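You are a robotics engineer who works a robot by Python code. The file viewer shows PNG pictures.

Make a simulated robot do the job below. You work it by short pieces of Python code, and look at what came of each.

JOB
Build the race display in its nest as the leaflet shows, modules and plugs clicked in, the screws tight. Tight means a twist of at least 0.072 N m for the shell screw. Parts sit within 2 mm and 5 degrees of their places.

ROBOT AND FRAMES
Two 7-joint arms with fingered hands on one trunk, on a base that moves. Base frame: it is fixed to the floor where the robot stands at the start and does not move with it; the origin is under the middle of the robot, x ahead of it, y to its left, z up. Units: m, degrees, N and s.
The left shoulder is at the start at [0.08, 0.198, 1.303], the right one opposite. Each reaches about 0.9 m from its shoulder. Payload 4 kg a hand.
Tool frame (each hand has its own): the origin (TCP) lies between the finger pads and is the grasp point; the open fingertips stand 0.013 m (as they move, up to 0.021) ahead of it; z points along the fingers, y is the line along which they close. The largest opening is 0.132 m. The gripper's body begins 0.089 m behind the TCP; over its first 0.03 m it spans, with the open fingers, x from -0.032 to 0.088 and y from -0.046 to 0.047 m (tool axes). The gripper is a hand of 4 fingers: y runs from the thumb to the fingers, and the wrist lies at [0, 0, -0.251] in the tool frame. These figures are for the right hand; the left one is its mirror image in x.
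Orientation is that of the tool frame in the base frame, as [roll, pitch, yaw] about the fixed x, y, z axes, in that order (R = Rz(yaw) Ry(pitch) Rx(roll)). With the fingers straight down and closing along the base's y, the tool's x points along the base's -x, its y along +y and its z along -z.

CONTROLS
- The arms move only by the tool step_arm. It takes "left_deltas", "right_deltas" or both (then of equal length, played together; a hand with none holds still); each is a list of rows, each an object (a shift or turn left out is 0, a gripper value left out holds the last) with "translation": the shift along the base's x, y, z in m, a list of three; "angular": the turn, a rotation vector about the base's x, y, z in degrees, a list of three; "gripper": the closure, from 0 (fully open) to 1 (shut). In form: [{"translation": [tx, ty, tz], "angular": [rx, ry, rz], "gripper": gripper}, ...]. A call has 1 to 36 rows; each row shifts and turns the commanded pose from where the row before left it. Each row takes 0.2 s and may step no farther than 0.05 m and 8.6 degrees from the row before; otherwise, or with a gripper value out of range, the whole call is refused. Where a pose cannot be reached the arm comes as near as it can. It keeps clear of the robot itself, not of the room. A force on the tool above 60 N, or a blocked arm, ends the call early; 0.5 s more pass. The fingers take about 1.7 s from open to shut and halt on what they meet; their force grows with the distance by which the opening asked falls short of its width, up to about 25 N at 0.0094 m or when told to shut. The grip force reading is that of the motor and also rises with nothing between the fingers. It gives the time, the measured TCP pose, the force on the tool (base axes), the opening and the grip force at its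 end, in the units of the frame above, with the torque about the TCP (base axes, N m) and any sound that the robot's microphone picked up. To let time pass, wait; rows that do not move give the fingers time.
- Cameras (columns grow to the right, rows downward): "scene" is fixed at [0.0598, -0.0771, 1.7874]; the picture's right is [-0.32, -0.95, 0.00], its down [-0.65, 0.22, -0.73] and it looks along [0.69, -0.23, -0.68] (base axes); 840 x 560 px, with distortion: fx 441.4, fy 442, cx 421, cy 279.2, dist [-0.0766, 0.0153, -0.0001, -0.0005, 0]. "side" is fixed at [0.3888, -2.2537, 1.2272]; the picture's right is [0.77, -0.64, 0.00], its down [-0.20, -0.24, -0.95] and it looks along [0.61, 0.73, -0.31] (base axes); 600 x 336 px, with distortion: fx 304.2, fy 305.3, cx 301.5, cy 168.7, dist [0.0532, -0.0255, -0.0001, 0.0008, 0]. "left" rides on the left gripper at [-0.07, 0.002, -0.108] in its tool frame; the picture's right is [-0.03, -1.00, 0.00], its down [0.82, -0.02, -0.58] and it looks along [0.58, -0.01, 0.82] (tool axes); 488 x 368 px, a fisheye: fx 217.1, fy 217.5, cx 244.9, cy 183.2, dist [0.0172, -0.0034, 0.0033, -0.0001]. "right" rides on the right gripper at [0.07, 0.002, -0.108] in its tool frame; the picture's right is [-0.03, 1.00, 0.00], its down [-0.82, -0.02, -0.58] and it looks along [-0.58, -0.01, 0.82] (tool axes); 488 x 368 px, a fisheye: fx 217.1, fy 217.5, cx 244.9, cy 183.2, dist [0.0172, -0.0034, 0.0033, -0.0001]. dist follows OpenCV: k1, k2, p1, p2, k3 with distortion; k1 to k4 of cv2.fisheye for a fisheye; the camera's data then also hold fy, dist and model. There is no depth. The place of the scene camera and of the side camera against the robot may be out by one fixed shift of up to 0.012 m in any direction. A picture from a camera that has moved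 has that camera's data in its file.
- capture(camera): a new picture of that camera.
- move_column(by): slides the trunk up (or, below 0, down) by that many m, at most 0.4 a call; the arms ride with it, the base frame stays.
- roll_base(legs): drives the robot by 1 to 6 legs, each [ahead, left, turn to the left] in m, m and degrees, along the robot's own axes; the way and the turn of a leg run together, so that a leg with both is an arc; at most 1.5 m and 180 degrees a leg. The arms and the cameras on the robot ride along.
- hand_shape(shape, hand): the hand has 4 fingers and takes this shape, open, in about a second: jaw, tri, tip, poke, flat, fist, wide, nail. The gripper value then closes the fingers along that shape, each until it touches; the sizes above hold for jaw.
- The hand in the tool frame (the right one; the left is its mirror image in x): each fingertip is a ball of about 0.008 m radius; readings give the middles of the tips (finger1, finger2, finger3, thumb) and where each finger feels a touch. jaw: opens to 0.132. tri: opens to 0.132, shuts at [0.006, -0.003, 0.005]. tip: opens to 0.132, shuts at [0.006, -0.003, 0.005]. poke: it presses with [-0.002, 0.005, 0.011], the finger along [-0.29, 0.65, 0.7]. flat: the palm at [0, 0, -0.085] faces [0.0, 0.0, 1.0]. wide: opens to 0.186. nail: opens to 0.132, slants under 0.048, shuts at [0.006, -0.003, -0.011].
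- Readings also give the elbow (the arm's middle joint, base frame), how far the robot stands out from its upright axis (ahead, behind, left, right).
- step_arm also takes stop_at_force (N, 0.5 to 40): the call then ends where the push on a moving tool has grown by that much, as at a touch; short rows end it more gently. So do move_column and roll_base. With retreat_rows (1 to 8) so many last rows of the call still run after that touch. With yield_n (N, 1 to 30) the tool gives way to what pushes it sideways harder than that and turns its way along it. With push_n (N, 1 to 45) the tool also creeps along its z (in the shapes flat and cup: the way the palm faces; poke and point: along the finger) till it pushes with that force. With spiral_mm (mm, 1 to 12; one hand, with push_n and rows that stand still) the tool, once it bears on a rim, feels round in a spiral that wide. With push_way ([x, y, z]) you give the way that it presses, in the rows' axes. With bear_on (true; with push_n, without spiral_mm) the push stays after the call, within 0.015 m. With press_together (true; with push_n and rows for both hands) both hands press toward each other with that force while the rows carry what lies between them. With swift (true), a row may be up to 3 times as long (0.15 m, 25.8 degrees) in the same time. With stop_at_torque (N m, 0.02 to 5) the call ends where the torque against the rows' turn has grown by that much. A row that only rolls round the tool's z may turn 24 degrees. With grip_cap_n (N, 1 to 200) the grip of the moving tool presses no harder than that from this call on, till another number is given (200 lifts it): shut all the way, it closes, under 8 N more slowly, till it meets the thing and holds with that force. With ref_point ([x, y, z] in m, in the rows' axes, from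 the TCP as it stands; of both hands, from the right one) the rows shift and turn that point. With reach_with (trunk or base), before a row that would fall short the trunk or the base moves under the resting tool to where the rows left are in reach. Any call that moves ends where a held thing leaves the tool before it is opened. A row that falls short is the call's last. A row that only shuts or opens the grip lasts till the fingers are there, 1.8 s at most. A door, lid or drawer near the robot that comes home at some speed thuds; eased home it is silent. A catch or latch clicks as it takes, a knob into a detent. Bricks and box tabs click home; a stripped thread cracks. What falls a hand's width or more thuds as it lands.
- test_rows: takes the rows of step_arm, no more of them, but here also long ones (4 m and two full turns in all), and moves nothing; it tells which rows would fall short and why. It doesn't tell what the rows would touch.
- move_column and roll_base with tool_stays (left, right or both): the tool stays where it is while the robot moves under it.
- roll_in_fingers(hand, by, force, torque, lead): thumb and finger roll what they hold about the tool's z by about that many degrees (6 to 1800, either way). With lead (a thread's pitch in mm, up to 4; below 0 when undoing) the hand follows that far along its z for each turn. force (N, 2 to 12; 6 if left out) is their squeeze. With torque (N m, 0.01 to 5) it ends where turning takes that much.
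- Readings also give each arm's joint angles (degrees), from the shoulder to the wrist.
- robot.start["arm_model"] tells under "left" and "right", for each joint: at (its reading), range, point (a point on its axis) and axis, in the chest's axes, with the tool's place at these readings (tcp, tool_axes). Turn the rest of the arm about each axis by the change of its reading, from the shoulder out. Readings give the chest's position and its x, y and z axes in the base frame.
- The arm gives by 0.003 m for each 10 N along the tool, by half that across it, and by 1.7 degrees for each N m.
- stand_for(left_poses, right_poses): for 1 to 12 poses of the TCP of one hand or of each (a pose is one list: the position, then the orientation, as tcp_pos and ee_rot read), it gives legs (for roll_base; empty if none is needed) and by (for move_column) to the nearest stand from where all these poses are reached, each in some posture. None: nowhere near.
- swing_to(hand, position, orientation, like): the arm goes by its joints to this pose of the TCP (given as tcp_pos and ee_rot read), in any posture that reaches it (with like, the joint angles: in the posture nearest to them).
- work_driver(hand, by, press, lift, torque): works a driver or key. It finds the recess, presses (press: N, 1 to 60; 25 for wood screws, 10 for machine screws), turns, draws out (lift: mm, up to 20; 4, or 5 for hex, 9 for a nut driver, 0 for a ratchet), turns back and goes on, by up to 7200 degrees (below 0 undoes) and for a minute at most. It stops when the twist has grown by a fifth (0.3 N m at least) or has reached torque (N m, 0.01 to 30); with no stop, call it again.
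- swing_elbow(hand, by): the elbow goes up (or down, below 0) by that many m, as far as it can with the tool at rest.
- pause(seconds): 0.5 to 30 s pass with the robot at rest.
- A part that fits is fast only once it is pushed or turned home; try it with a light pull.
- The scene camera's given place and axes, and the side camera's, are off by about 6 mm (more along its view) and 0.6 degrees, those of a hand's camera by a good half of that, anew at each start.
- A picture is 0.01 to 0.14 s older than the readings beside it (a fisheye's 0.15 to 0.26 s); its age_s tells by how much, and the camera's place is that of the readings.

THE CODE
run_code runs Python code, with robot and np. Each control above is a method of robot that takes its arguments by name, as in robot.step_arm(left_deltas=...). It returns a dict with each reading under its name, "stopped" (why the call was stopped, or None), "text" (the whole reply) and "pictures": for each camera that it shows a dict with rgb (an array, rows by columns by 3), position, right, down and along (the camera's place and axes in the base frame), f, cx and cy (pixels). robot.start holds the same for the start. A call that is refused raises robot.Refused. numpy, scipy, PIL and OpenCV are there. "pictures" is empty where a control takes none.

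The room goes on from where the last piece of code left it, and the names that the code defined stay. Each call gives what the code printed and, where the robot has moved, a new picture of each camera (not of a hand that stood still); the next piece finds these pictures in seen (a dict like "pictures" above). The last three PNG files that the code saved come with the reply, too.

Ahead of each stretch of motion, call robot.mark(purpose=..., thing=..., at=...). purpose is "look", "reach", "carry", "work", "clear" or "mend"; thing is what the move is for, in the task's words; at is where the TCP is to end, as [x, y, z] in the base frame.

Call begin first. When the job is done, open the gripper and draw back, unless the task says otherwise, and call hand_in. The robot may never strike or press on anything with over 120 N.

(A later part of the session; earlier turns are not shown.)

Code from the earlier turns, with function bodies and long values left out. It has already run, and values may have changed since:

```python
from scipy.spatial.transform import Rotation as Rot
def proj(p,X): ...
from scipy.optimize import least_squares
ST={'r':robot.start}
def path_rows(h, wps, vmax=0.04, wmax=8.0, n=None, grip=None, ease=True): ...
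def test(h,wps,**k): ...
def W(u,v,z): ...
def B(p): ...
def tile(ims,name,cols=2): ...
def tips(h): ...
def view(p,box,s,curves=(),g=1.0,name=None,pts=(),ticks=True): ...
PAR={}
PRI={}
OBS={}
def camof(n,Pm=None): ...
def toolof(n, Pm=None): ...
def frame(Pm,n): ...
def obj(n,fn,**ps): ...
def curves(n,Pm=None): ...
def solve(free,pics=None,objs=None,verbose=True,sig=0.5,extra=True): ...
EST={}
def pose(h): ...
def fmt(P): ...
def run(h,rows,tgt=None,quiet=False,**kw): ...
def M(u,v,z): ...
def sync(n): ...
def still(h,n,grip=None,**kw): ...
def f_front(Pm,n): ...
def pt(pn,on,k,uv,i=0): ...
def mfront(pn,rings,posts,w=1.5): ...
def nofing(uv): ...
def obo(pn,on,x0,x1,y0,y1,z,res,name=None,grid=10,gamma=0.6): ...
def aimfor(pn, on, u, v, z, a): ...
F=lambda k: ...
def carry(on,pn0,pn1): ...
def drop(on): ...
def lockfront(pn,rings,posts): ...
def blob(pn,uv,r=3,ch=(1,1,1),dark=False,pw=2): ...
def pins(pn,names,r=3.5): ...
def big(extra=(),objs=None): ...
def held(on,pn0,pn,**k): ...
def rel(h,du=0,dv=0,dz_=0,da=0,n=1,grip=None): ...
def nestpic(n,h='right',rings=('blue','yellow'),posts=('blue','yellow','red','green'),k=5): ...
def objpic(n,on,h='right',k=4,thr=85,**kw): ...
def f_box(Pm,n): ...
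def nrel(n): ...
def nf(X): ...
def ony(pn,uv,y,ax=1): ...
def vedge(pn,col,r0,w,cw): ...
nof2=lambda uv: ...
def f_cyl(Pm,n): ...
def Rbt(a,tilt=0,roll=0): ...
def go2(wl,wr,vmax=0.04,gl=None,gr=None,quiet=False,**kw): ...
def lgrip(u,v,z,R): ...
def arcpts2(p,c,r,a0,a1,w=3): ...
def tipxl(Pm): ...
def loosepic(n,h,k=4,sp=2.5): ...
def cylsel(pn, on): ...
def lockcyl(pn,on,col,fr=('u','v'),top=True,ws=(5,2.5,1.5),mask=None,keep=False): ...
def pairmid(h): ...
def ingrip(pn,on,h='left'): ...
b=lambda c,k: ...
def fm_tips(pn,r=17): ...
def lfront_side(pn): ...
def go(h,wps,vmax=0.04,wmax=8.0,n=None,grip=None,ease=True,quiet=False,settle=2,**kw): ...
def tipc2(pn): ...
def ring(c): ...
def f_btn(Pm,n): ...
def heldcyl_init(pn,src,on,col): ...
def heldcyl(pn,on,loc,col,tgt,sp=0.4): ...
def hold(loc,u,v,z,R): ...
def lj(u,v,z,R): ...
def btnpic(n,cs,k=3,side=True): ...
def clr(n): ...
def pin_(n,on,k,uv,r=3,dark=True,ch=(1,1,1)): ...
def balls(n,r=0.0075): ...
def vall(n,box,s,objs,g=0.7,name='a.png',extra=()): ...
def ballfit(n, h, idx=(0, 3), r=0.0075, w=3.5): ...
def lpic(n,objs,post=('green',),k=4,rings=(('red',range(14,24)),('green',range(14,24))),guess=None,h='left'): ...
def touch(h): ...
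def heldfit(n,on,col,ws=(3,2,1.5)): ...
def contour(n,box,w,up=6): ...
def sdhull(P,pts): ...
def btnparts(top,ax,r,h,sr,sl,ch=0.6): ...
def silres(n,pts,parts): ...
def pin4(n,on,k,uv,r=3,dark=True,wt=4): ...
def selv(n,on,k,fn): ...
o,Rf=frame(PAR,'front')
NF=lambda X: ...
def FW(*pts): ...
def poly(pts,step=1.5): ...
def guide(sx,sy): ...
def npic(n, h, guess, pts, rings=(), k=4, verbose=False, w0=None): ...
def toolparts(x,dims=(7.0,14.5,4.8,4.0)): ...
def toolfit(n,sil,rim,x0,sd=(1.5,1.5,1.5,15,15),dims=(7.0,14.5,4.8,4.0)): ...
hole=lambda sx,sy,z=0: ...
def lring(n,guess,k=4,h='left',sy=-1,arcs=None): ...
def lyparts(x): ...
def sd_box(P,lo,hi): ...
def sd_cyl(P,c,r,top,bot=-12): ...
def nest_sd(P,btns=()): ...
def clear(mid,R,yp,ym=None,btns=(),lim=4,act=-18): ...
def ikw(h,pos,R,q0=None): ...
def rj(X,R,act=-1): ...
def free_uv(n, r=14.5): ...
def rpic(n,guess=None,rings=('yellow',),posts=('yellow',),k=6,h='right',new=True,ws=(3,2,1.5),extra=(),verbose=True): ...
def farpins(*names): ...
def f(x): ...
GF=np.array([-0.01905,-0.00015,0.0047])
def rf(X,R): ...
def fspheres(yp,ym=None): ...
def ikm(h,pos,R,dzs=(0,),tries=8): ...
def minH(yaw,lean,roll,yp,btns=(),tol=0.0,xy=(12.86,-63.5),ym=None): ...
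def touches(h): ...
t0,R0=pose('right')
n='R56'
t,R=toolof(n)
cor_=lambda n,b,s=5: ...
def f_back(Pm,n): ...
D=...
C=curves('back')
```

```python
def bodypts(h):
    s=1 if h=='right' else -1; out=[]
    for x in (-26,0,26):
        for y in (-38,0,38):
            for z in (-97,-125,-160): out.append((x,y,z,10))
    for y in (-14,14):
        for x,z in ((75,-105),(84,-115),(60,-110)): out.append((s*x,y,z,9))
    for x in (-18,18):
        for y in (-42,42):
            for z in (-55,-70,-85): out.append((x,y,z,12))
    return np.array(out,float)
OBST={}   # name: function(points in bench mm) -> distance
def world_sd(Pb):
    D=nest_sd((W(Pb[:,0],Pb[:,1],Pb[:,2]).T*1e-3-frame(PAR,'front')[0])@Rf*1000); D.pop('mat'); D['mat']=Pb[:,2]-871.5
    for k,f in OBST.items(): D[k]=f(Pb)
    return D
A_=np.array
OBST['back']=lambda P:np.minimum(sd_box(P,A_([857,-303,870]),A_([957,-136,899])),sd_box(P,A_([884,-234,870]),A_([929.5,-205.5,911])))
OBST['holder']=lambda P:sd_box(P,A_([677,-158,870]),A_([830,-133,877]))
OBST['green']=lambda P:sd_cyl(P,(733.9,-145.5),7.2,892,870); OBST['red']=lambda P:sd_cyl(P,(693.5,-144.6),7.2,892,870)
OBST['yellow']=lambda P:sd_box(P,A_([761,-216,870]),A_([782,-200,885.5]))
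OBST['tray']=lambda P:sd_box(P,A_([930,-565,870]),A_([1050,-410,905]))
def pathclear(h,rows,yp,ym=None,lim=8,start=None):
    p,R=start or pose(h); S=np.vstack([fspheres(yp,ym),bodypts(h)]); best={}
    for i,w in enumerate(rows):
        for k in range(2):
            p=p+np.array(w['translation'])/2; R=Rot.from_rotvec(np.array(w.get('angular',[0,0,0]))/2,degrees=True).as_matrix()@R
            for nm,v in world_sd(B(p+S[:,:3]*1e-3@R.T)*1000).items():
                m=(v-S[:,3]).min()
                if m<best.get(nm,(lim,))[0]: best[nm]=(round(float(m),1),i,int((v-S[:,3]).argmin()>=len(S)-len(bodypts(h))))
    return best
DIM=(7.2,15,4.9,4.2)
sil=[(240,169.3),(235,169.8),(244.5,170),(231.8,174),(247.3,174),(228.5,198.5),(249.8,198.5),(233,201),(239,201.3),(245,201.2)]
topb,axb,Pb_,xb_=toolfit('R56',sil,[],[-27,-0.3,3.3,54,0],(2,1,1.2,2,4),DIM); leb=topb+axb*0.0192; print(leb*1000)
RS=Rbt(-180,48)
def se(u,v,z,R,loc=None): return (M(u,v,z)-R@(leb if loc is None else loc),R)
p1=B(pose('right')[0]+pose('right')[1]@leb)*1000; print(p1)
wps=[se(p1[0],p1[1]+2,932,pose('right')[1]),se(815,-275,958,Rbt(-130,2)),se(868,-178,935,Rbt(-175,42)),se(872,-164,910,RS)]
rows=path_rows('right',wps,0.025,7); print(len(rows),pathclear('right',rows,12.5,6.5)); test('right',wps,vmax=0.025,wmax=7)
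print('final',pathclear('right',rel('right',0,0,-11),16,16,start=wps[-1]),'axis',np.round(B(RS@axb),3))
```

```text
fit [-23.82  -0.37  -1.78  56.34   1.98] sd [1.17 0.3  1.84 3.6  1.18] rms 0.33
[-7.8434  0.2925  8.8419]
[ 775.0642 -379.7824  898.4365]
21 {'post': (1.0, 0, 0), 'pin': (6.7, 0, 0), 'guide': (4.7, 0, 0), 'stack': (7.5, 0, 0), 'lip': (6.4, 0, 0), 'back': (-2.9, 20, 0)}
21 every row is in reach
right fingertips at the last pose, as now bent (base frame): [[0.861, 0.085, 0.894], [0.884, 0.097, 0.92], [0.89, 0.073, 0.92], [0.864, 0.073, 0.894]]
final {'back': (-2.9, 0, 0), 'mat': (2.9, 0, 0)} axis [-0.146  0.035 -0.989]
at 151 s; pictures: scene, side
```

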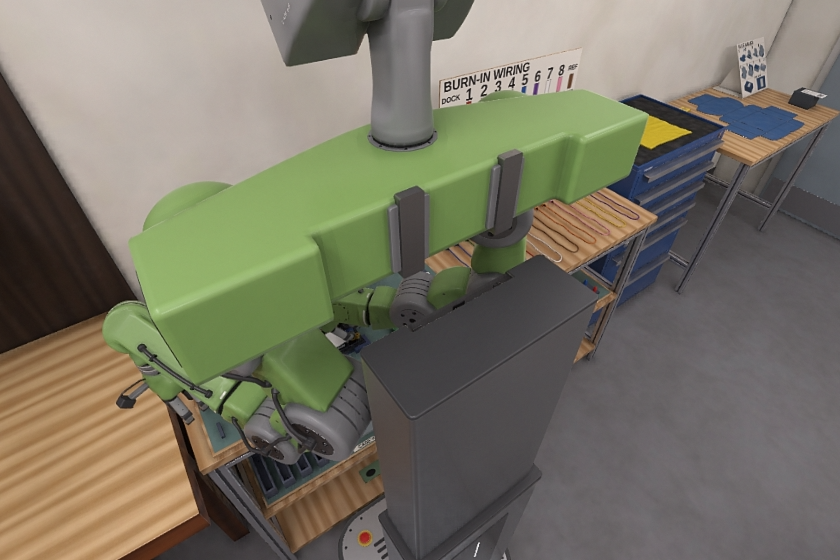

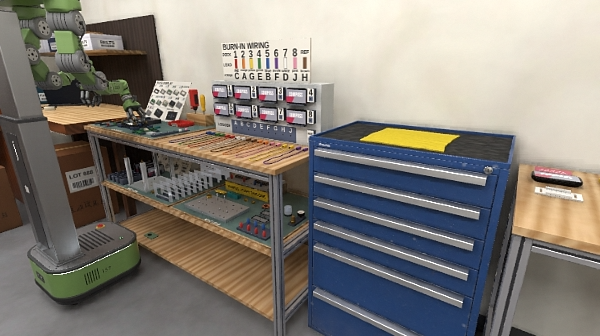

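```python
leb=np.array([-0.0118,0.0002,0.0142]); axb=np.array([0.809,0.02,0.588])
p1=B(pose('right')[0]+pose('right')[1]@leb)*1000
wps=[se(p1[0],p1[1]+2,928,pose('right')[1]),se(815,-275,955,Rbt(-130,2)),se(864,-178,933,Rbt(-175,42)),se(868.5,-164,910,RS)]
rows=path_rows('right',wps,0.025,7); print(len(rows),pathclear('right',rows,12.5,6.5))
robot.mark(purpose='mend',thing='blue button',at=wps[-1][0].tolist())
go('right',wps,vmax=0.025,wmax=7)
n='R57'; clr(n); loosepic(n,'right',4,2); print(tips('right')*1000)
vall(n,(130,110,350,260),7,['back'],g=0.5)
```

```text
21 {'post': (1.0, 0, 0), 'pin': (6.7, 0, 0), 'guide': (4.8, 0, 0), 'stack': (7.6, 0, 0), 'lip': (6.4, 0, 0), 'back': (7.3, 20, 0)}
t=155.5 right cam [ 847.7 -163.2  912.3] [-179.74   47.76    0.1 ] | read [ 848.  -161.8  911.6] [-179.6   47.8    0.3] | aim [ 850.1 -164.2  910.7] [180.  48.  -0.]
   F [ 1.   0.1 -0.6] T [0.01, -0.02, 0.0] open 0.0018 grip 3.9 q [-58.2, 8.1, 8.4, 77.1, 114.1, 82.7, 130.9]
   > left_mean force: [0.17, 0.07, 0.27]
   > right_mean force: [-0.43, 0.29, -0.07]
   > right_touch: [-, [-0.0185, 0.0058, 0.0071], [-0.02, -0.0067, 0.0082], -]
[[ 17.7   5.8   3.8]
 [-17.   11.7   6.2]
 [-18.2 -13.1   6.4]
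 [ 18.1  -5.8   4.2]]
at 155 s; pictures: scene, right, side, a.png
```

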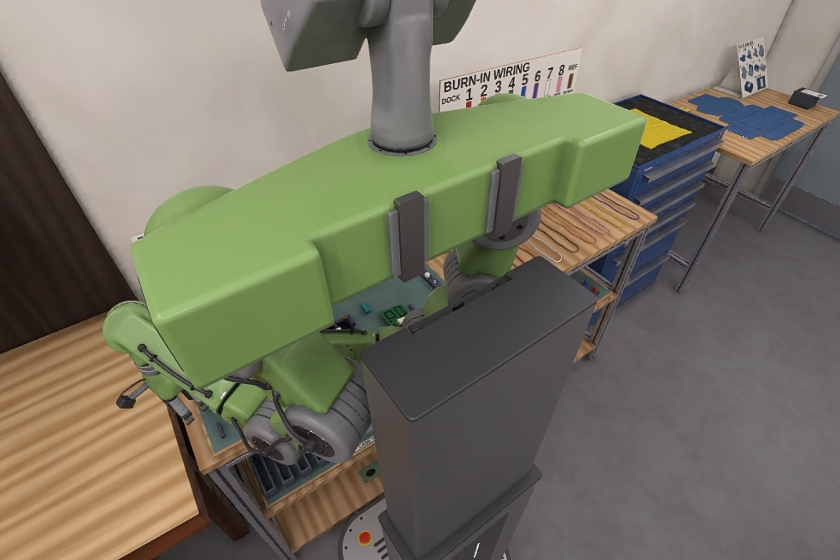

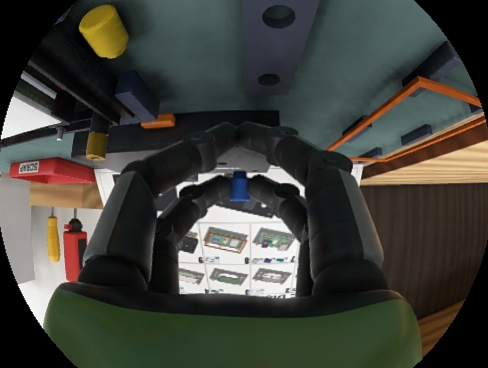

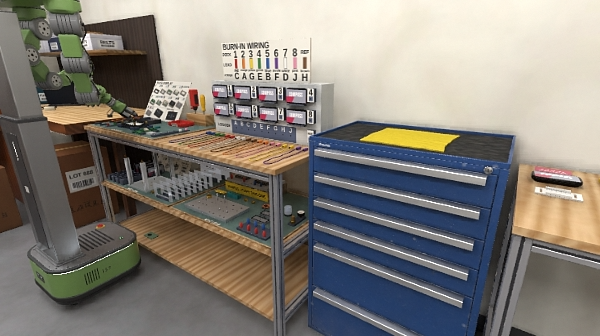

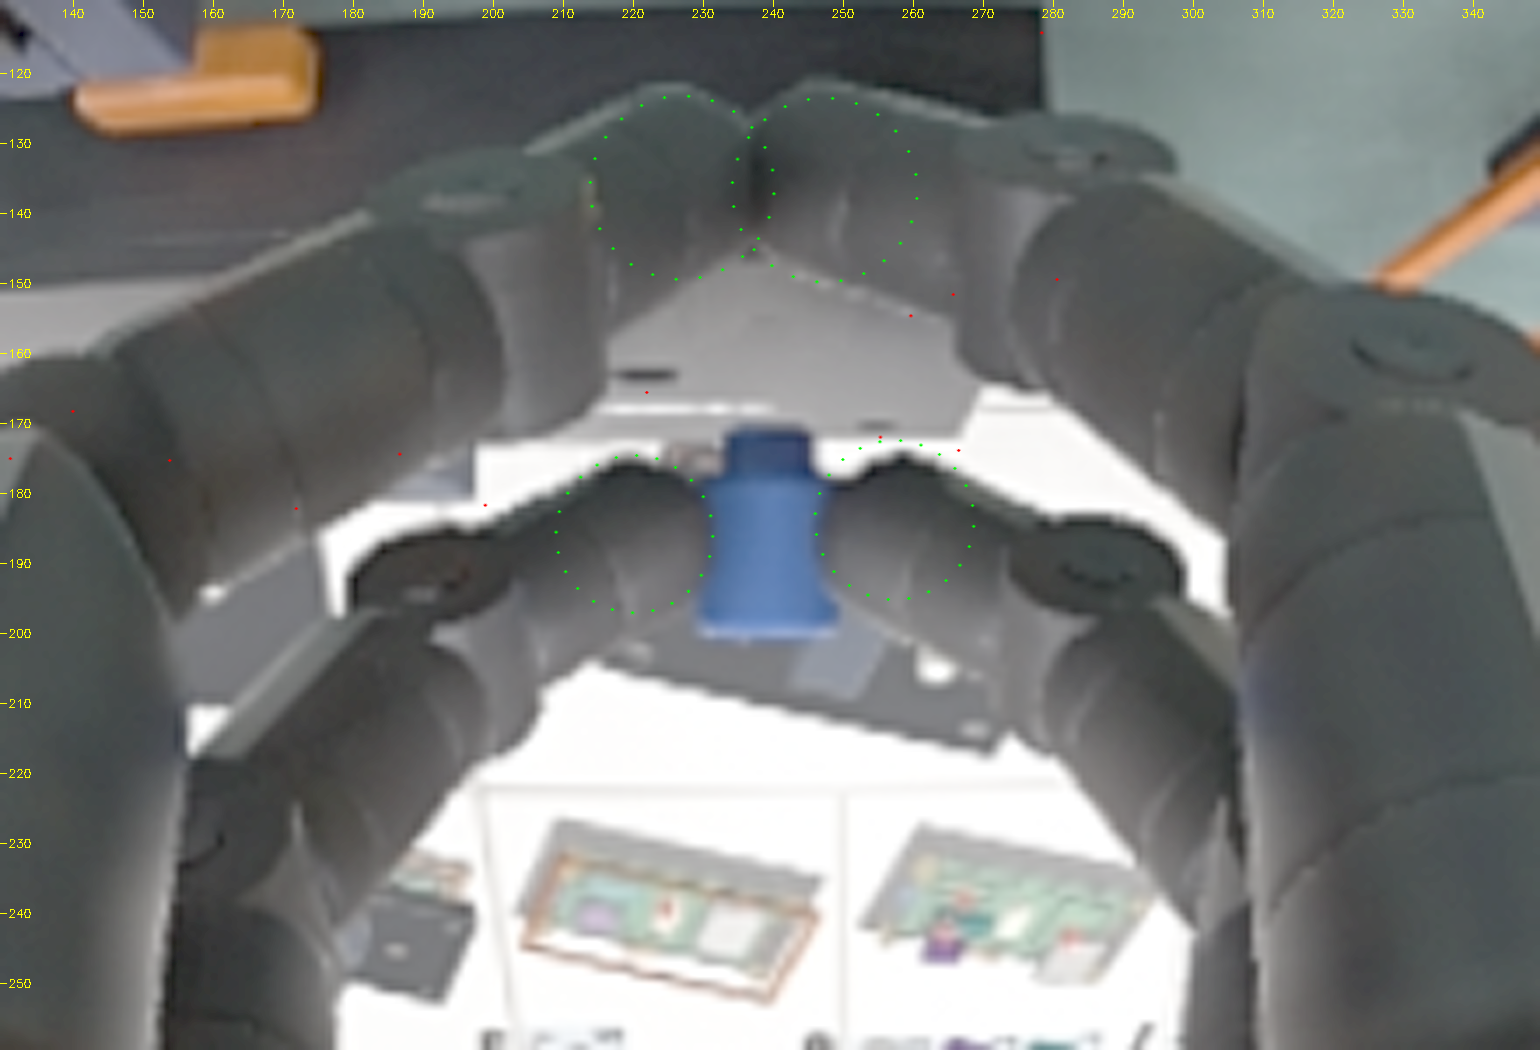

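```python
def f_pts(Pm,n): return {k:np.array([v]) for k,v in PTS[n].items()}
PTS={'hold':{'y':(813.8,-146.1,877.0),'b':(773.8,-145.8,877.0)}}
obj('hold',f_pts,u=(0,None),v=(0,None),z=(0,None))
def sidefit(n):
    for it in range(2):
        q=camof(n); C=curves('back'); H=curves('hold')
        for k,r_ in (('charge',4.5),('s_fl',3.5)):
            uv=proj(q,C[k])[0]
            if (n,'back',k) in OBS or it==0: pt(n,'back',k,blob(n,uv,r_,dark=True))
        uv=proj(q,H['y'])[0]; pt(n,'hold','y',blob(n,uv,12,dark=True,pw=0.5))
        solve(['pic.'+n],[n],['back','hold'],it==1,extra=False)
    sync(n); t,R=toolof(n); print(fmt((t,R)),'stem end',np.round(B(t+R@leb)*1000,1))
n='R57'; PAR['pic.R57.2']=1.5; sidefit(n)
vall(n,(60,0,340,200),5,['back','hold','front'],g=0.5)
```

```text
pic.R57 0=0.18(1.19) 1=0.45(0.62) 2=1.66(0.82) 3=0.00(0.12) 4=-0.01(0.12) 5=-0.00(0.11)
med|r| 0.13 bad: []
[ 848.  -162.8  914. ] [-179.75   47.77    0.1 ] stem end [ 866.4 -162.6  913.2]
at 155 s; pictures: a.png
```

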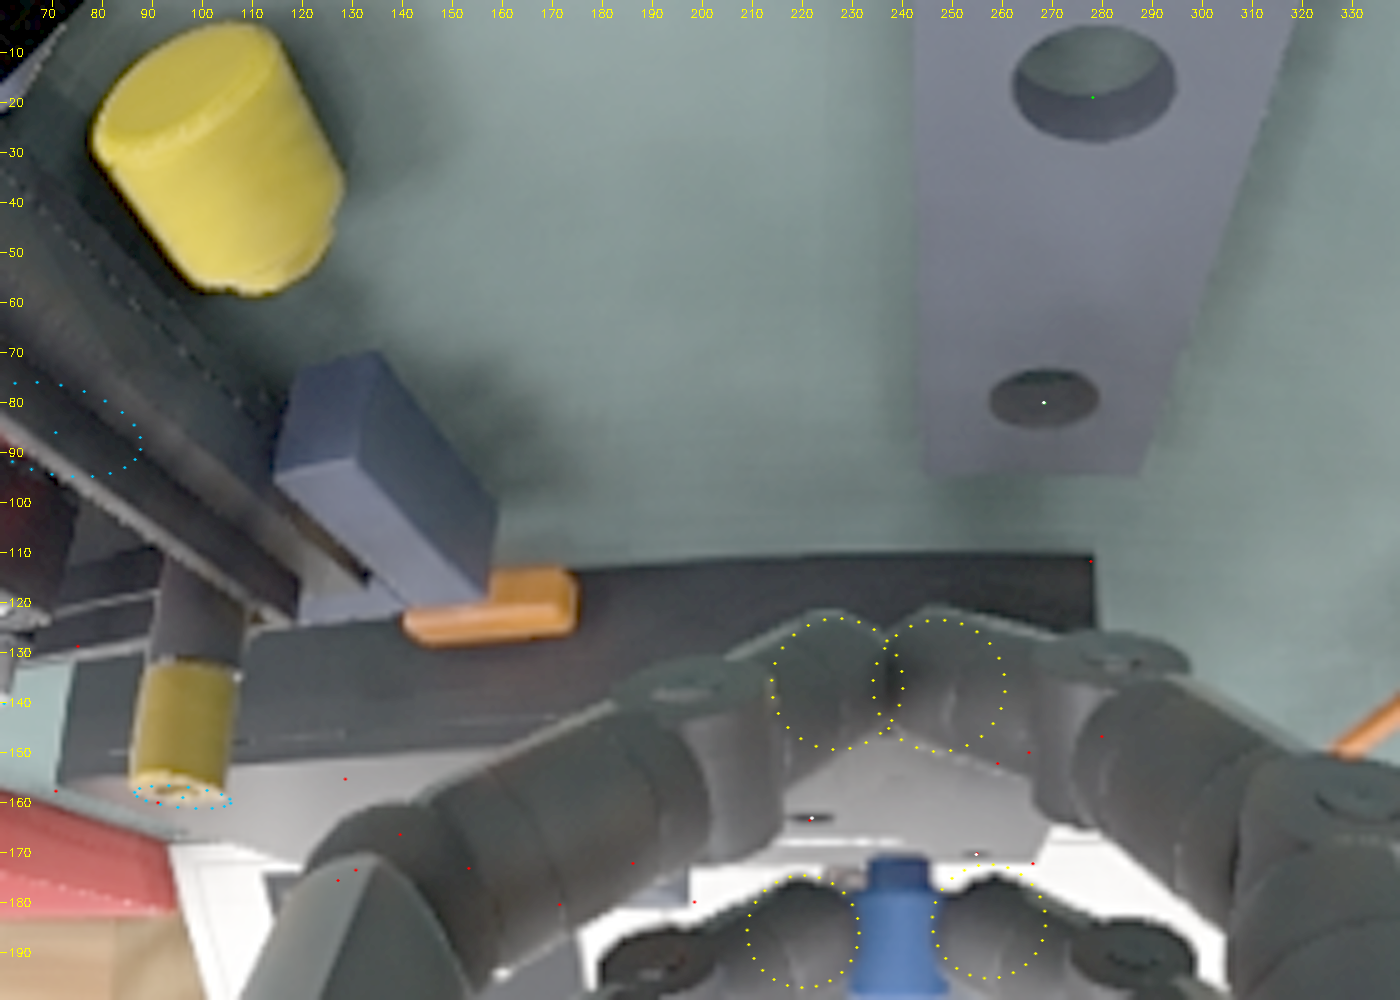

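```python
t0,R0=pose('right')
run('right',rel('right',2.5,0,-8,n=2)+rel('right',0.3,0,-4.3,n=2)+rel('right',n=2),stop_at_force=4)
n='R58'; clr(n); loosepic(n,'right',4,2); d=(t0+M(2.8,0,-12.3)-toolof(n)[0])*1000
for i in range(3): PAR[f'pic.{n}.{i}']=d[i]
sidefit(n); t,R=toolof(n)
foot=B(t+R@leb)*1000; ft=np.array([M(foot[0]+4.9*np.cos(a_),foot[1]+4.9*np.sin(a_),899) for a_ in np.linspace(0,6.28,24)])
vall(n,(190,145,290,210),13,['back'],g=0.5,extra=[ft])
```

```text
t=156.8 right cam [ 851.4 -162.3  900.1] [-179.58   47.59    0.35] | read [ 851.4 -161.3  897.7] [-179.7   47.8    0.3]
   F [-0.3 -0.1 -0.4] T [-0.01, -0.04, 0.01] open 0.0018 grip 4.2 q [-57.8, 9.2, 7.1, 74.9, 114.5, 80.1, 133.3]
   > left_mean force: [-0.33, -0.39, -0.18]
   > right_mean force: [0.06, -0.38, -0.73]
   > right_touch: [-, [-0.0193, 0.0059, 0.0066], [-0.0201, -0.0077, 0.0079], -]
pic.R58 0=0.11(1.51) 1=-0.53(0.72) 2=0.28(0.94) 3=-0.00(0.12) 4=-0.01(0.12) 5=0.00(0.12)
med|r| 0.77 bad: [(('R58', 'back', 'charge'), 0.8), (('R58', 'back', 's_fl'), 2.5)]
[ 851.3 -162.9  900.4] [-179.57   47.6     0.36] stem end [ 869.8 -162.6  899.5]
at 157 s; pictures: scene, right, side, a.png
```

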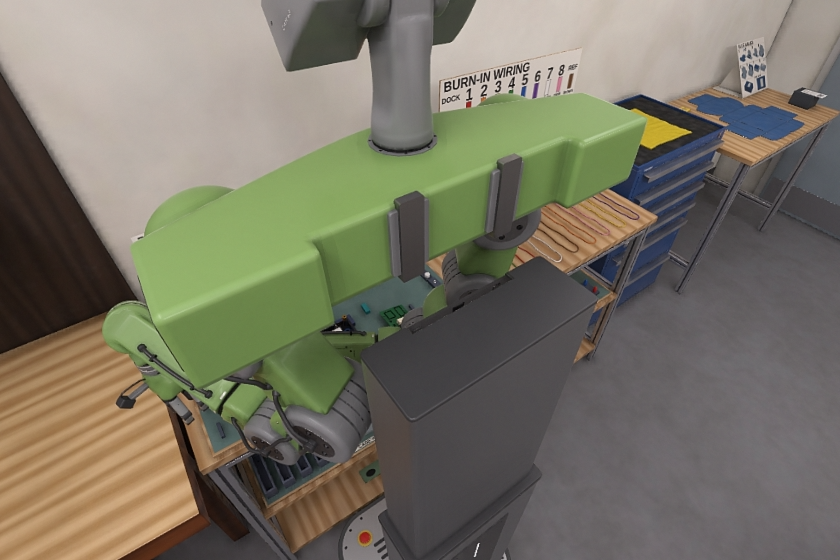

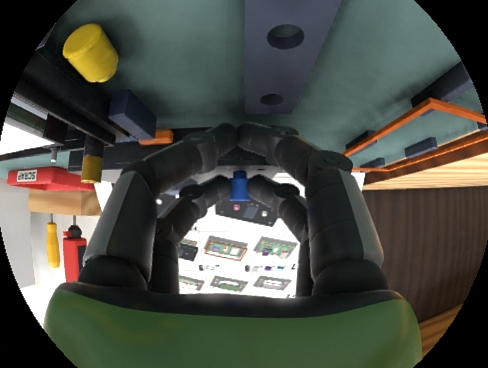

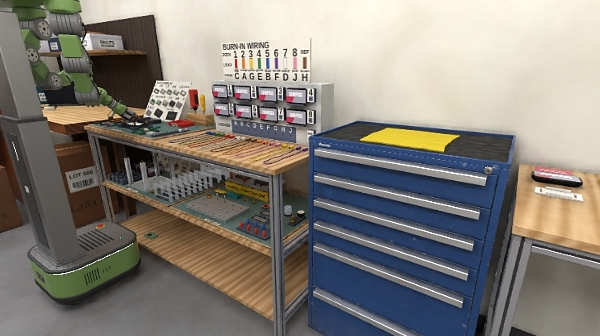

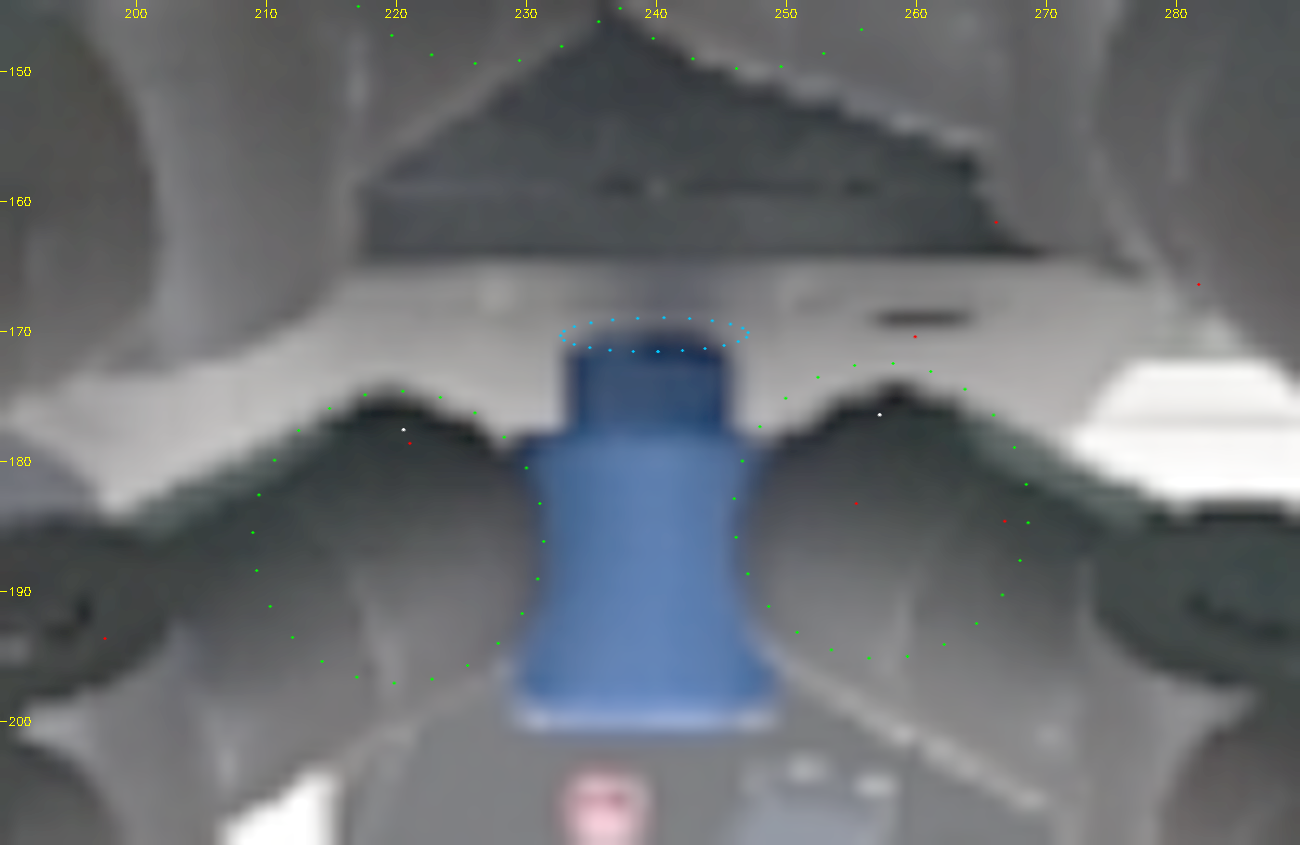

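```python
t0,R0=pose('right'); t0=t0+M(0,0,1.0); EST['right']=(t0,R0)
run('right',rel('right',0,0,-1.6,n=1)+rel('right',n=2),quiet=True); print(ST['r']['right_contact_force'])
still('right',3,grip=1.0,grip_cap_n=1.2); print(tips('right')*1000)
n='R59'; clr(n); loosepic(n,'right',3,2)
view(camof(n),(190,145,290,210),13,g=0.5,name='a.png')
```

```text
[0.4, -0.5, -0.2]
t=158.4 right cam [ 852.  -162.8  898.5] [-179.6    47.56    0.29] | read [ 851.5 -160.6  897.8] [-179.6   47.8    0.4]
   F [-1.2  0.6  0.4] T [-0.02, -0.04, 0.01] open 0.0023 grip 1.2 q [-57.8, 9.3, 7.0, 74.7, 114.6, 79.9, 133.5]
   > left_mean force: [-0.21, 0.11, 0.03]
   > right_mean force: [-0.25, 0.15, 0.72]
   > right_touch: [-, [-0.019, 0.0059, 0.007], [-0.0203, -0.0065, 0.0076], -]
[[ 18.1   6.8   4.8]
 [-17.   11.7   6.2]
 [-18.2 -13.1   6.4]
 [ 17.2  -7.4   6. ]]
at 158 s; pictures: scene, side, a.png
```

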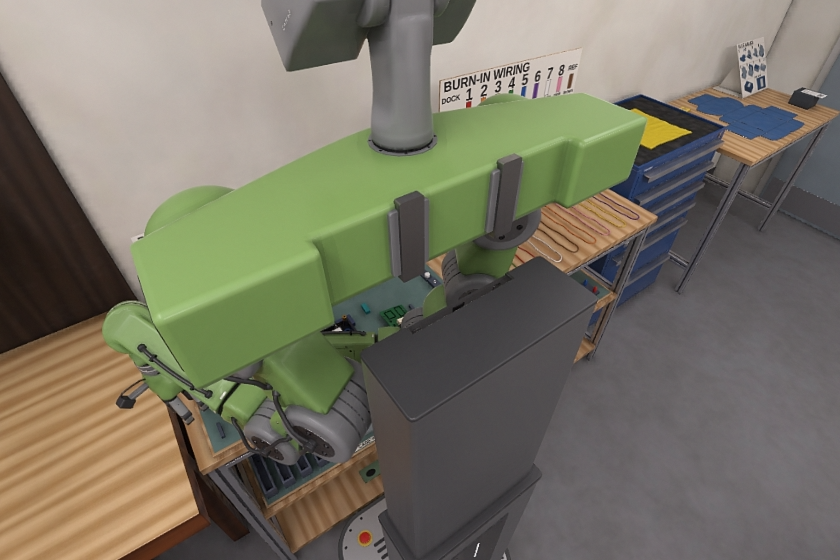

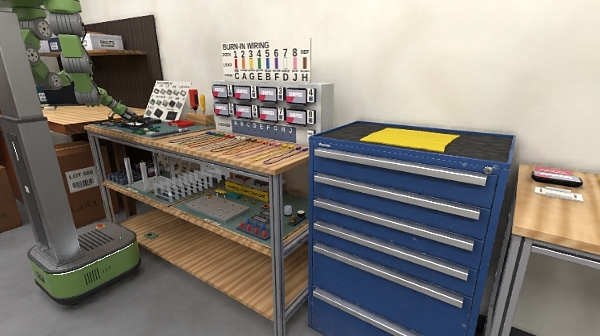

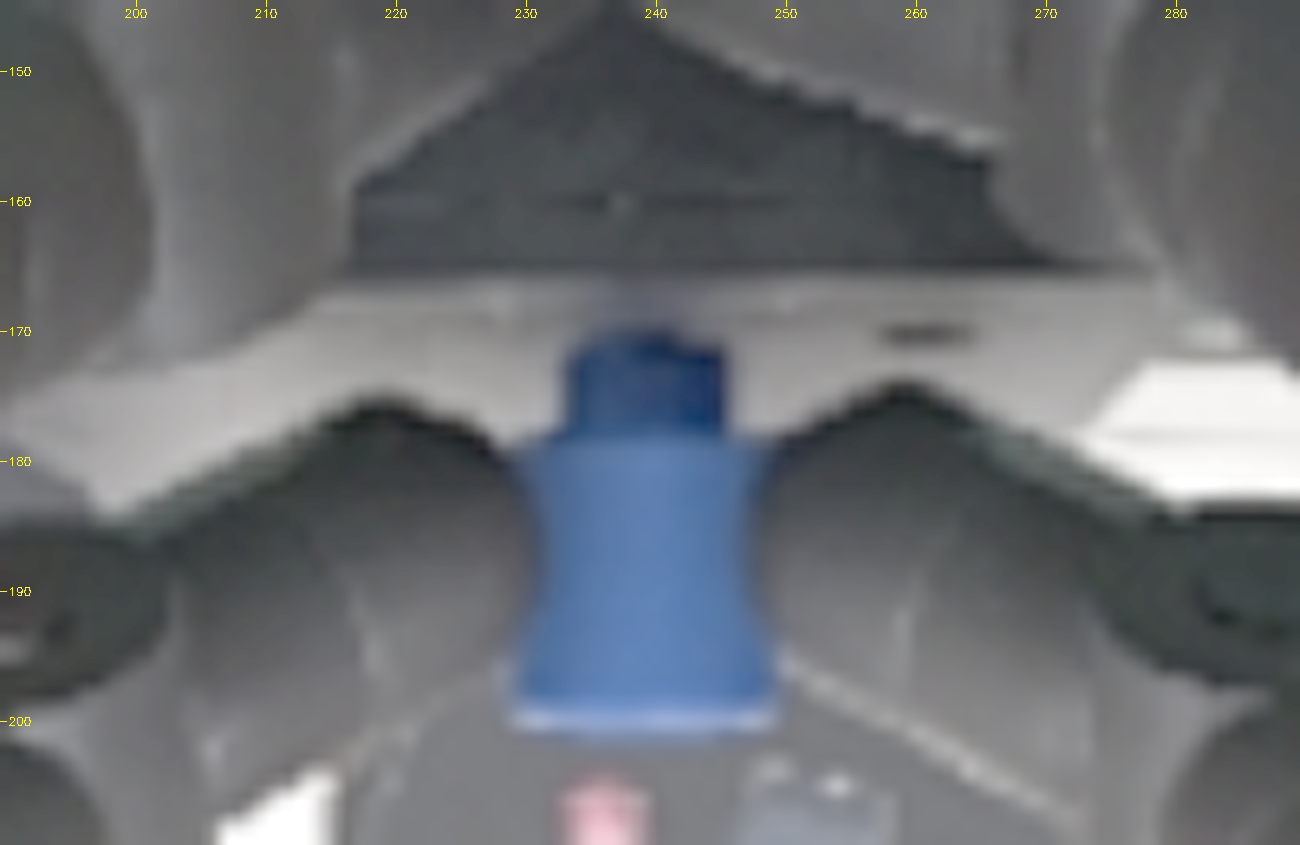

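```python
still('right',4,grip=0.845); print(tips('right')*1000)
n='R60'; clr(n); loosepic(n,'right',3,2)
view(camof(n),(190,145,290,210),13,g=0.5,name='a.png')
```

```text
t=160.0 right cam [ 852.1 -162.8  898.3] [-179.6    47.54    0.29] | read [ 851.6 -160.7  897.7] [-179.6   47.8    0.4]
   F [0.4 0.1 0.4] T [-0.01, 0.0, 0.0] open 0.0215 grip 0.0 q [-57.8, 9.3, 7.0, 74.7, 114.6, 79.9, 133.5]
   > left_mean force: [-0.12, 0.19, 0.02]
   > right_mean force: [0.03, 0.09, 0.11]
[[ 17.8  17.7   4.6]
 [-18.3  18.1   5.2]
 [-17.6 -18.2   5.6]
 [ 17.8 -17.4   5.5]]
at 160 s; pictures: scene, right, side, a.png
```

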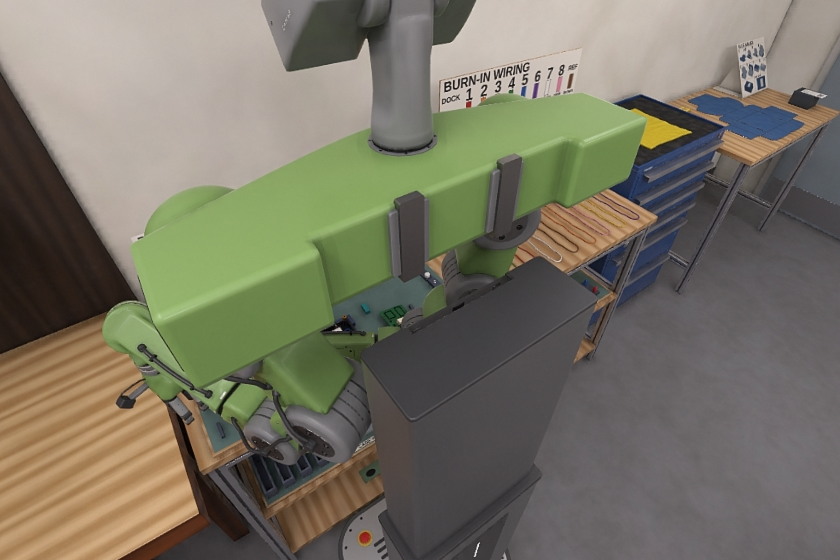

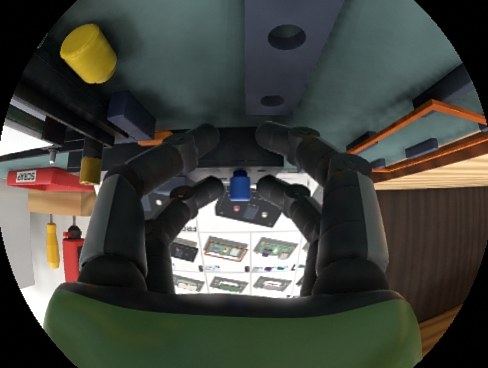

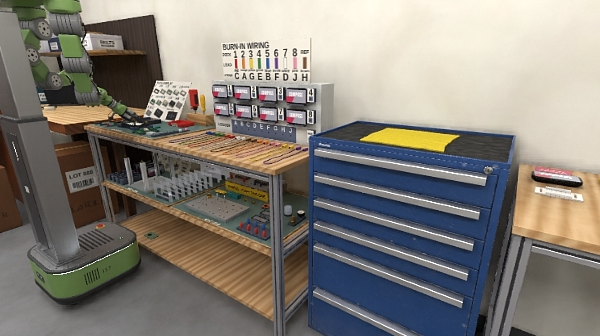

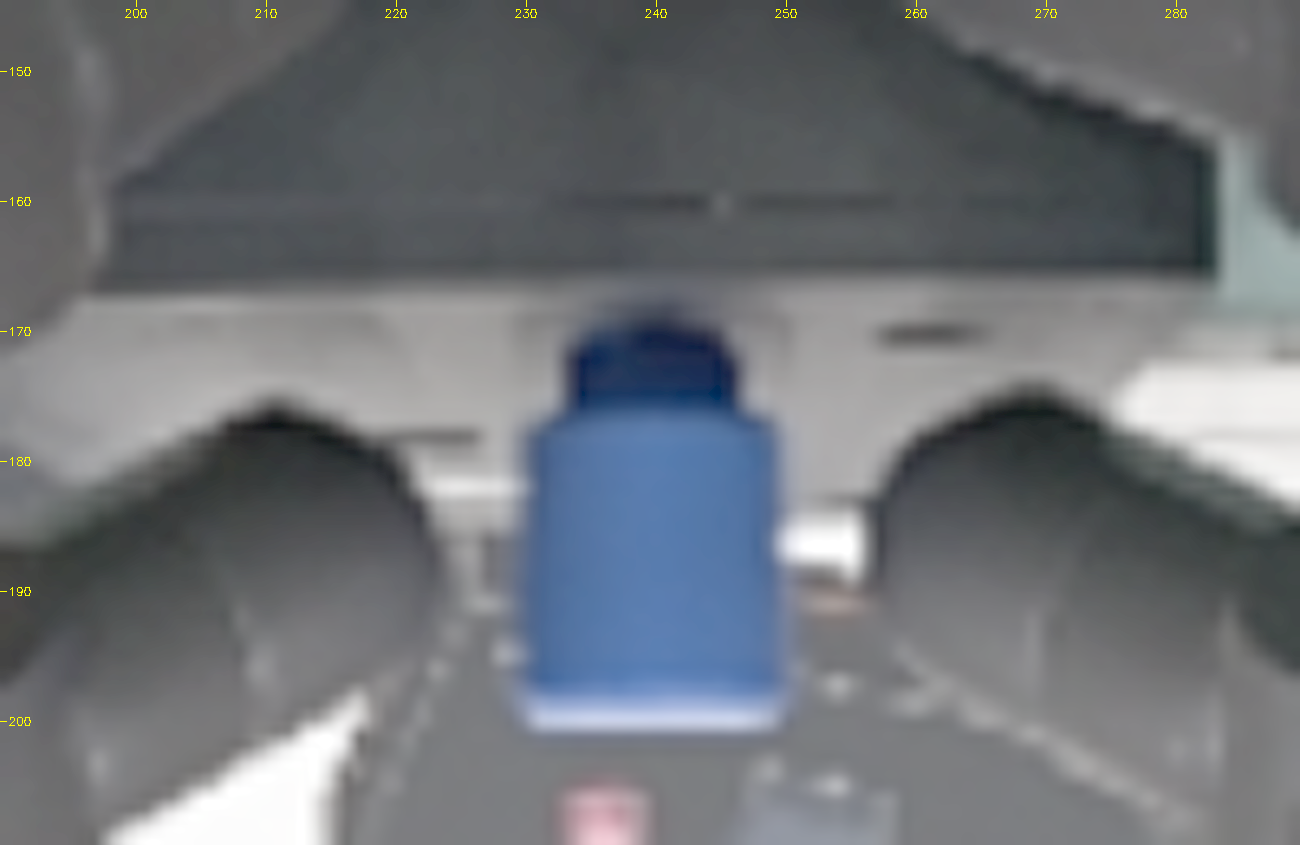

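```python
t0,R0=pose('right'); m0=B(t0+R0@GF)*1000; print(m0)
RG=Rbt(-180,-10)
top_z=m0[2]+9.3; print('cap top',top_z)
wps=[rf(M(m0[0]-1,m0[1],m0[2]+17),Rbt(-180,41)),rf(M(869.5,-162.5,top_z+9),RG)]
rows=path_rows('right',wps,0.01,7); print(len(rows),pathclear('right',rows,18)); test('right',wps,vmax=0.01,wmax=7)
robot.mark(purpose='reach',thing='blue button',at=wps[-1][0].tolist())
go('right',wps,vmax=0.01,wmax=7,grip_cap_n=4)
n='R61'; clr(n); loosepic(n,'right',4,2)
obj('sb',f_btn,u=(869.5,4),v=(-162.5,3),z=(918.5,0.7),r=(7.0,None),h=(15,None),sl=(4.3,None),sr=(4.7,None))
vall(n,(100,60,340,260),6,['back','hold','front','sb'],g=0.6)
```

```text
[ 868.445  -162.8494  909.2183]
cap top 918.518312273972
11 {'mat': (4.5, 0, 0), 'back': (3.3, 0, 0), 'holder': (6.1, 0, 0)}
11 every row is in reach
right fingertips at the last pose, as now bent (base frame): [[0.841, 0.092, 0.933], [0.875, 0.101, 0.927], [0.885, 0.067, 0.927], [0.85, 0.057, 0.933]]
t=162.7 right cam [ 852.3 -163.5  933.6] [-179.98   -9.8     0.24] | read [ 852.3 -161.6  933.2] [180.   -9.8   0.3] | aim [ 851.6 -162.4  935.5] [180. -10.  -0.]
   F [ 0.  -0.3  0.3] T [-0.01, 0.01, 0.01] open 0.0215 grip 0.1 q [-38.0, 41.7, 8.2, 42.0, 142.7, 123.9, 85.6]
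   > left_mean force: [0.12, 0.07, 0.02]
   > right_mean force: [-0.3, -0.09, -0.11]
at 163 s; pictures: scene, right, side, a.png
```

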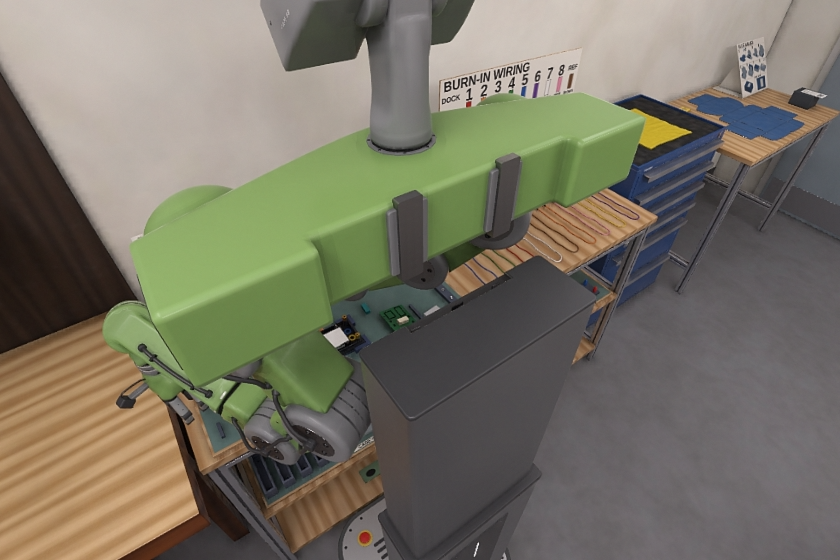

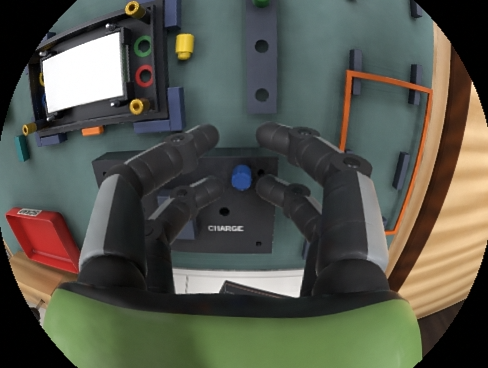

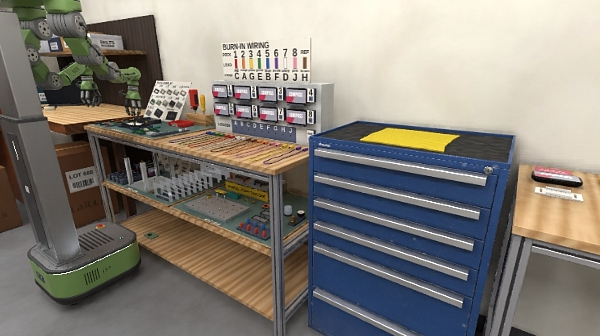

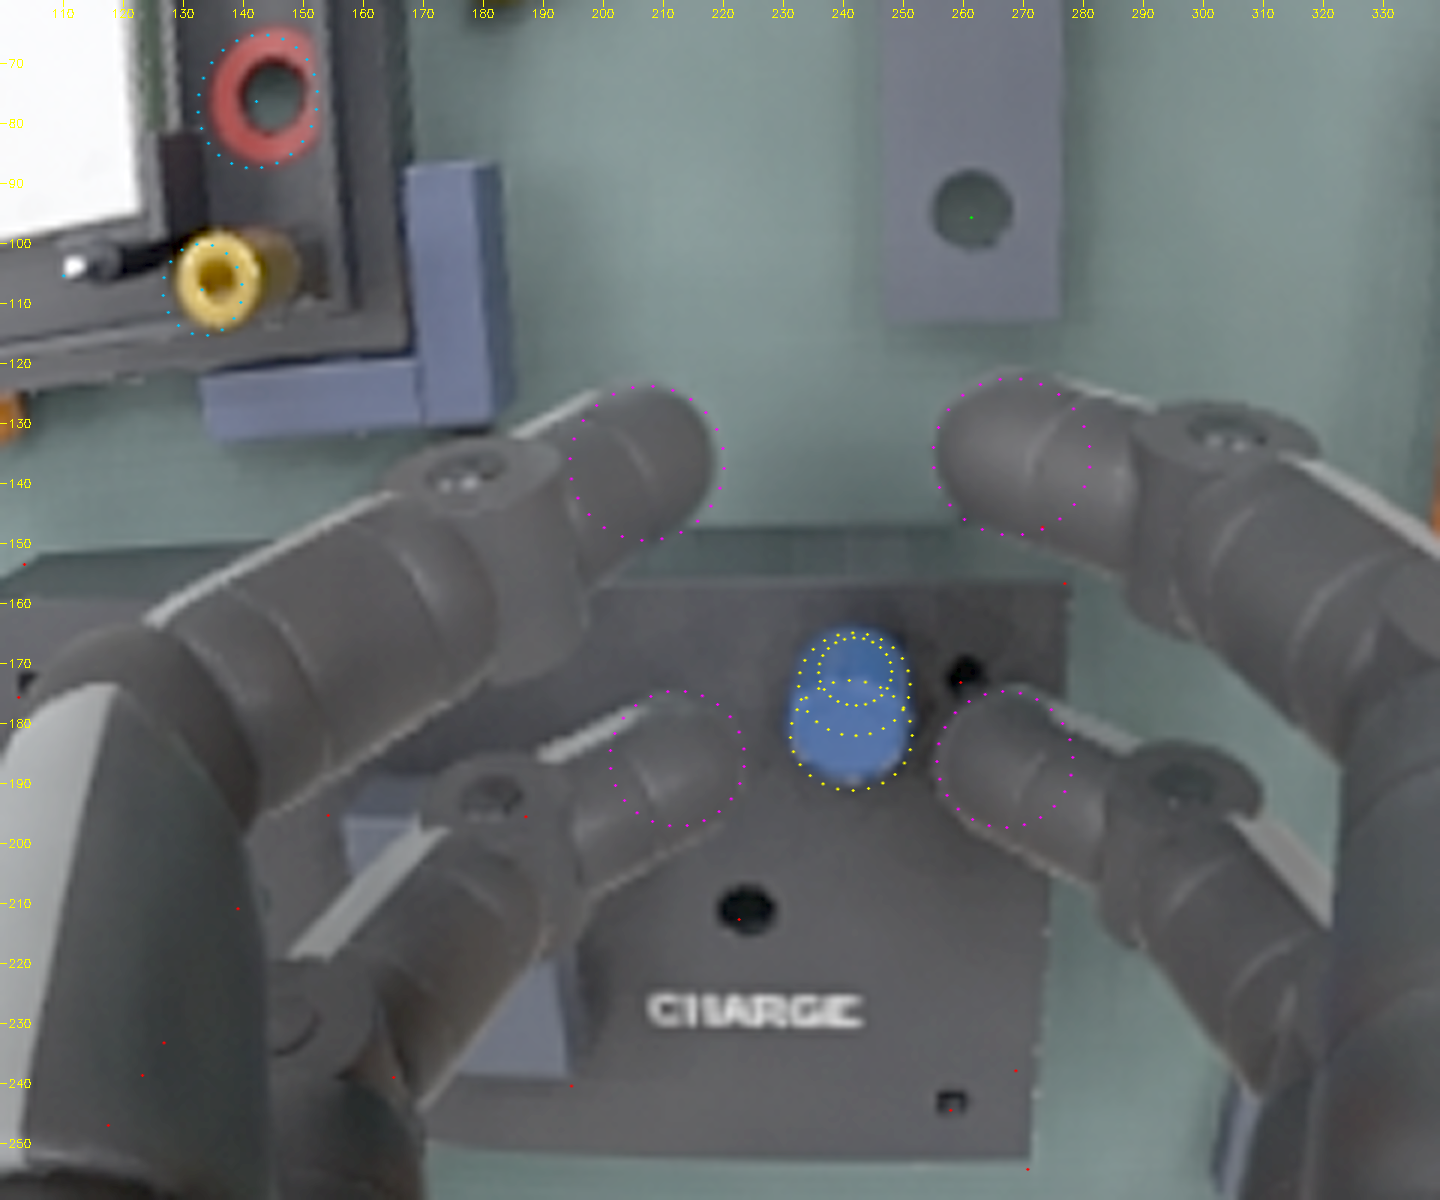

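```python
n='R61'
for k,uv,r_ in (('charge',(224,211),6),('s_nl',(260.3,171.8),3.5),('s_fl',(258,243),3.5)): pt(n,'back',k,blob(n,uv,r_,dark=True))
pt(n,'back','t_fl',(271.2,252.7)); pt(n,'back','t_nl',(277.7,156.3)); pt(n,'back','h_fl',(194.7,238.5))
pt(n,'hold','y',(261.3,94.4)); pt(n,'hold','b',(261.5,46.3))
pin4(n,'front','pc_red',(135.7,106),3,True,2); pin4(n,'front','pc_green',(133,8.5),3,True,1)
solve(['pic.'+n],[n],None,False,extra=False)
rpic(n,new=False,rings=('red','green'),posts=('red',),extra=[farpins('n_red','n_green','n_blue')])
clr('R60'); clr('R58')
pt('R60','back','s_nl',(260.7,170.2)); pt('R60','back','t_nl',(283.3,165.4)); pt('R60','back','charge',(221.5,178)); pt('R60','hold','y',blob('R60',(273,100),12,dark=True,pw=0.5)); pt('R60','hold','b',(286.7,37))
for k in 'uvz': PRI['hold.'+k]=(0,1.5)
solve(['back','hold','pic.R57','pic.R60','pic.R61','pic.L3'],['L2','L3','L11','L13','R57','R60','R61'],['back','hold','front'],2,extra=False)
s60=np.array([(229.7,180),(229.3,188),(229.2,196),(249.6,180),(250.2,188),(250.4,196),(234,200.6),(240,200.9),(246,200.6),(233,173),(246.6,173),(240,169.3)])
s61=contour('R61',(226,158,257,196),[-1,0,1])
def f(x,split=False):
    P=btnparts(M(*x[:3]),np.array([0,0,-1.]),x[3],x[4],x[5],x[6],0.7)
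    if split: return P
    return np.r_[silres('R60',s60,P)/0.3,silres('R61',s61,P)/0.6,(x[2]-x[4]-x[6]-PAR['back.z'])/0.3,(x[6]-4.2)/0.3]
s=least_squares(f,[869,-162.5,918.5,7,15,4.7,4.2],diff_step=1e-5,loss='soft_l1'); sbx=s.x; print(np.round(s.x,2),np.std(s.fun))
for n in ('R60','R61'):
    t,R=toolof(n); bf=ballfit(n,'right',idx=(1,2),r=0.0077); print(n,fmt((t,R)),'GF',np.round(B(t+R@GF)*1000,1),'nominal',np.round(B(t+R@[-0.018,0,0.005])*1000,1),np.round(bf*1000,1).tolist())
sync('R61')
tile([view(camof('R60'),(210,160,270,210),14,[np.vstack(f(sbx,True))[::2]],g=0.6),view(camof('R61'),(210,155,270,205),14,[np.vstack(f(sbx,True))[::2]],g=0.6,pts=s61)],'a.png')
```

```text
pic.R61 0=0.88(0.36) 1=-0.75(0.39) 2=2.16(0.39) 3=-0.05(0.11) 4=0.01(0.11) 5=0.11(0.09)
med|r| 0.18 bad: [(('R61', 'back', 'h_fl'), 0.6), (('R61', 'hold', 'y'), 0.9)]
R61 [ 852.9 -164.4  935.7] [-179.88   -9.82    0.28] far pair mid [ 91.9 142.2  46.2]
pic.L3 0=-0.68(0.81) 1=0.70(0.63) 2=2.89(1.57) 3=0.00(0.08) 4=0.00(0.08) 5=0.00(0.08)
back u=907.72(0.73) v=-220.26(0.33) z=898.08(0.65) a=-0.75(0.17) L=99.60(0.94) W=167.62(0.82) H=25.59(0.83) sx=36.45(0.44) sy=70.55(0.42) px=-0.02(0.60) py=39.82(0.43) hx0=-0.23(0.95) hx=22.71(0.55) hy=13.95(0.57) hz=11.26(1.64)
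pic.R57 0=0.55(1.38) 1=0.17(0.69) 2=1.14(0.91) 3=0.00(0.12) 4=-0.01(0.12) 5=-0.00(0.11)
hold u=-0.19(0.56) v=-0.47(0.40) z=-0.19(0.79)
pic.R60 0=0.81(0.90) 1=-0.83(0.55) 2=1.22(0.76) 3=0.00(0.12) 4=-0.02(0.12) 5=0.01(0.11)
pic.R61 0=0.89(0.37) 1=-0.74(0.40) 2=2.30(0.46) 3=-0.03(0.11) 4=-0.00(0.11) 5=0.08(0.09)
med|r| 0.23 bad: [(('L2', 'back', 'h_nl'), -0.6), (('L13', 'back', 'b_nr'), 0.6)]
[ 870.36 -163.81  918.58    6.91   15.76    4.58    4.42] 0.47530365977448197
R60 [ 852.7 -163.8  899.6] [-179.58   47.56    0.3 ] GF [ 869.  -163.8  910.5] nominal [ 868.5 -163.7  909.5] [[-18.0, 18.5, 4.6], [-18.0, -18.3, 4.3]]
R61 [ 852.9 -164.4  935.9] [-179.91   -9.81    0.27] GF [ 870.9 -164.5  928. ] nominal [ 869.8 -164.4  927.9] [[-18.0, 19.4, 3.3], [-18.0, -19.1, 4.0]]
at 163 s; pictures: a.png
```

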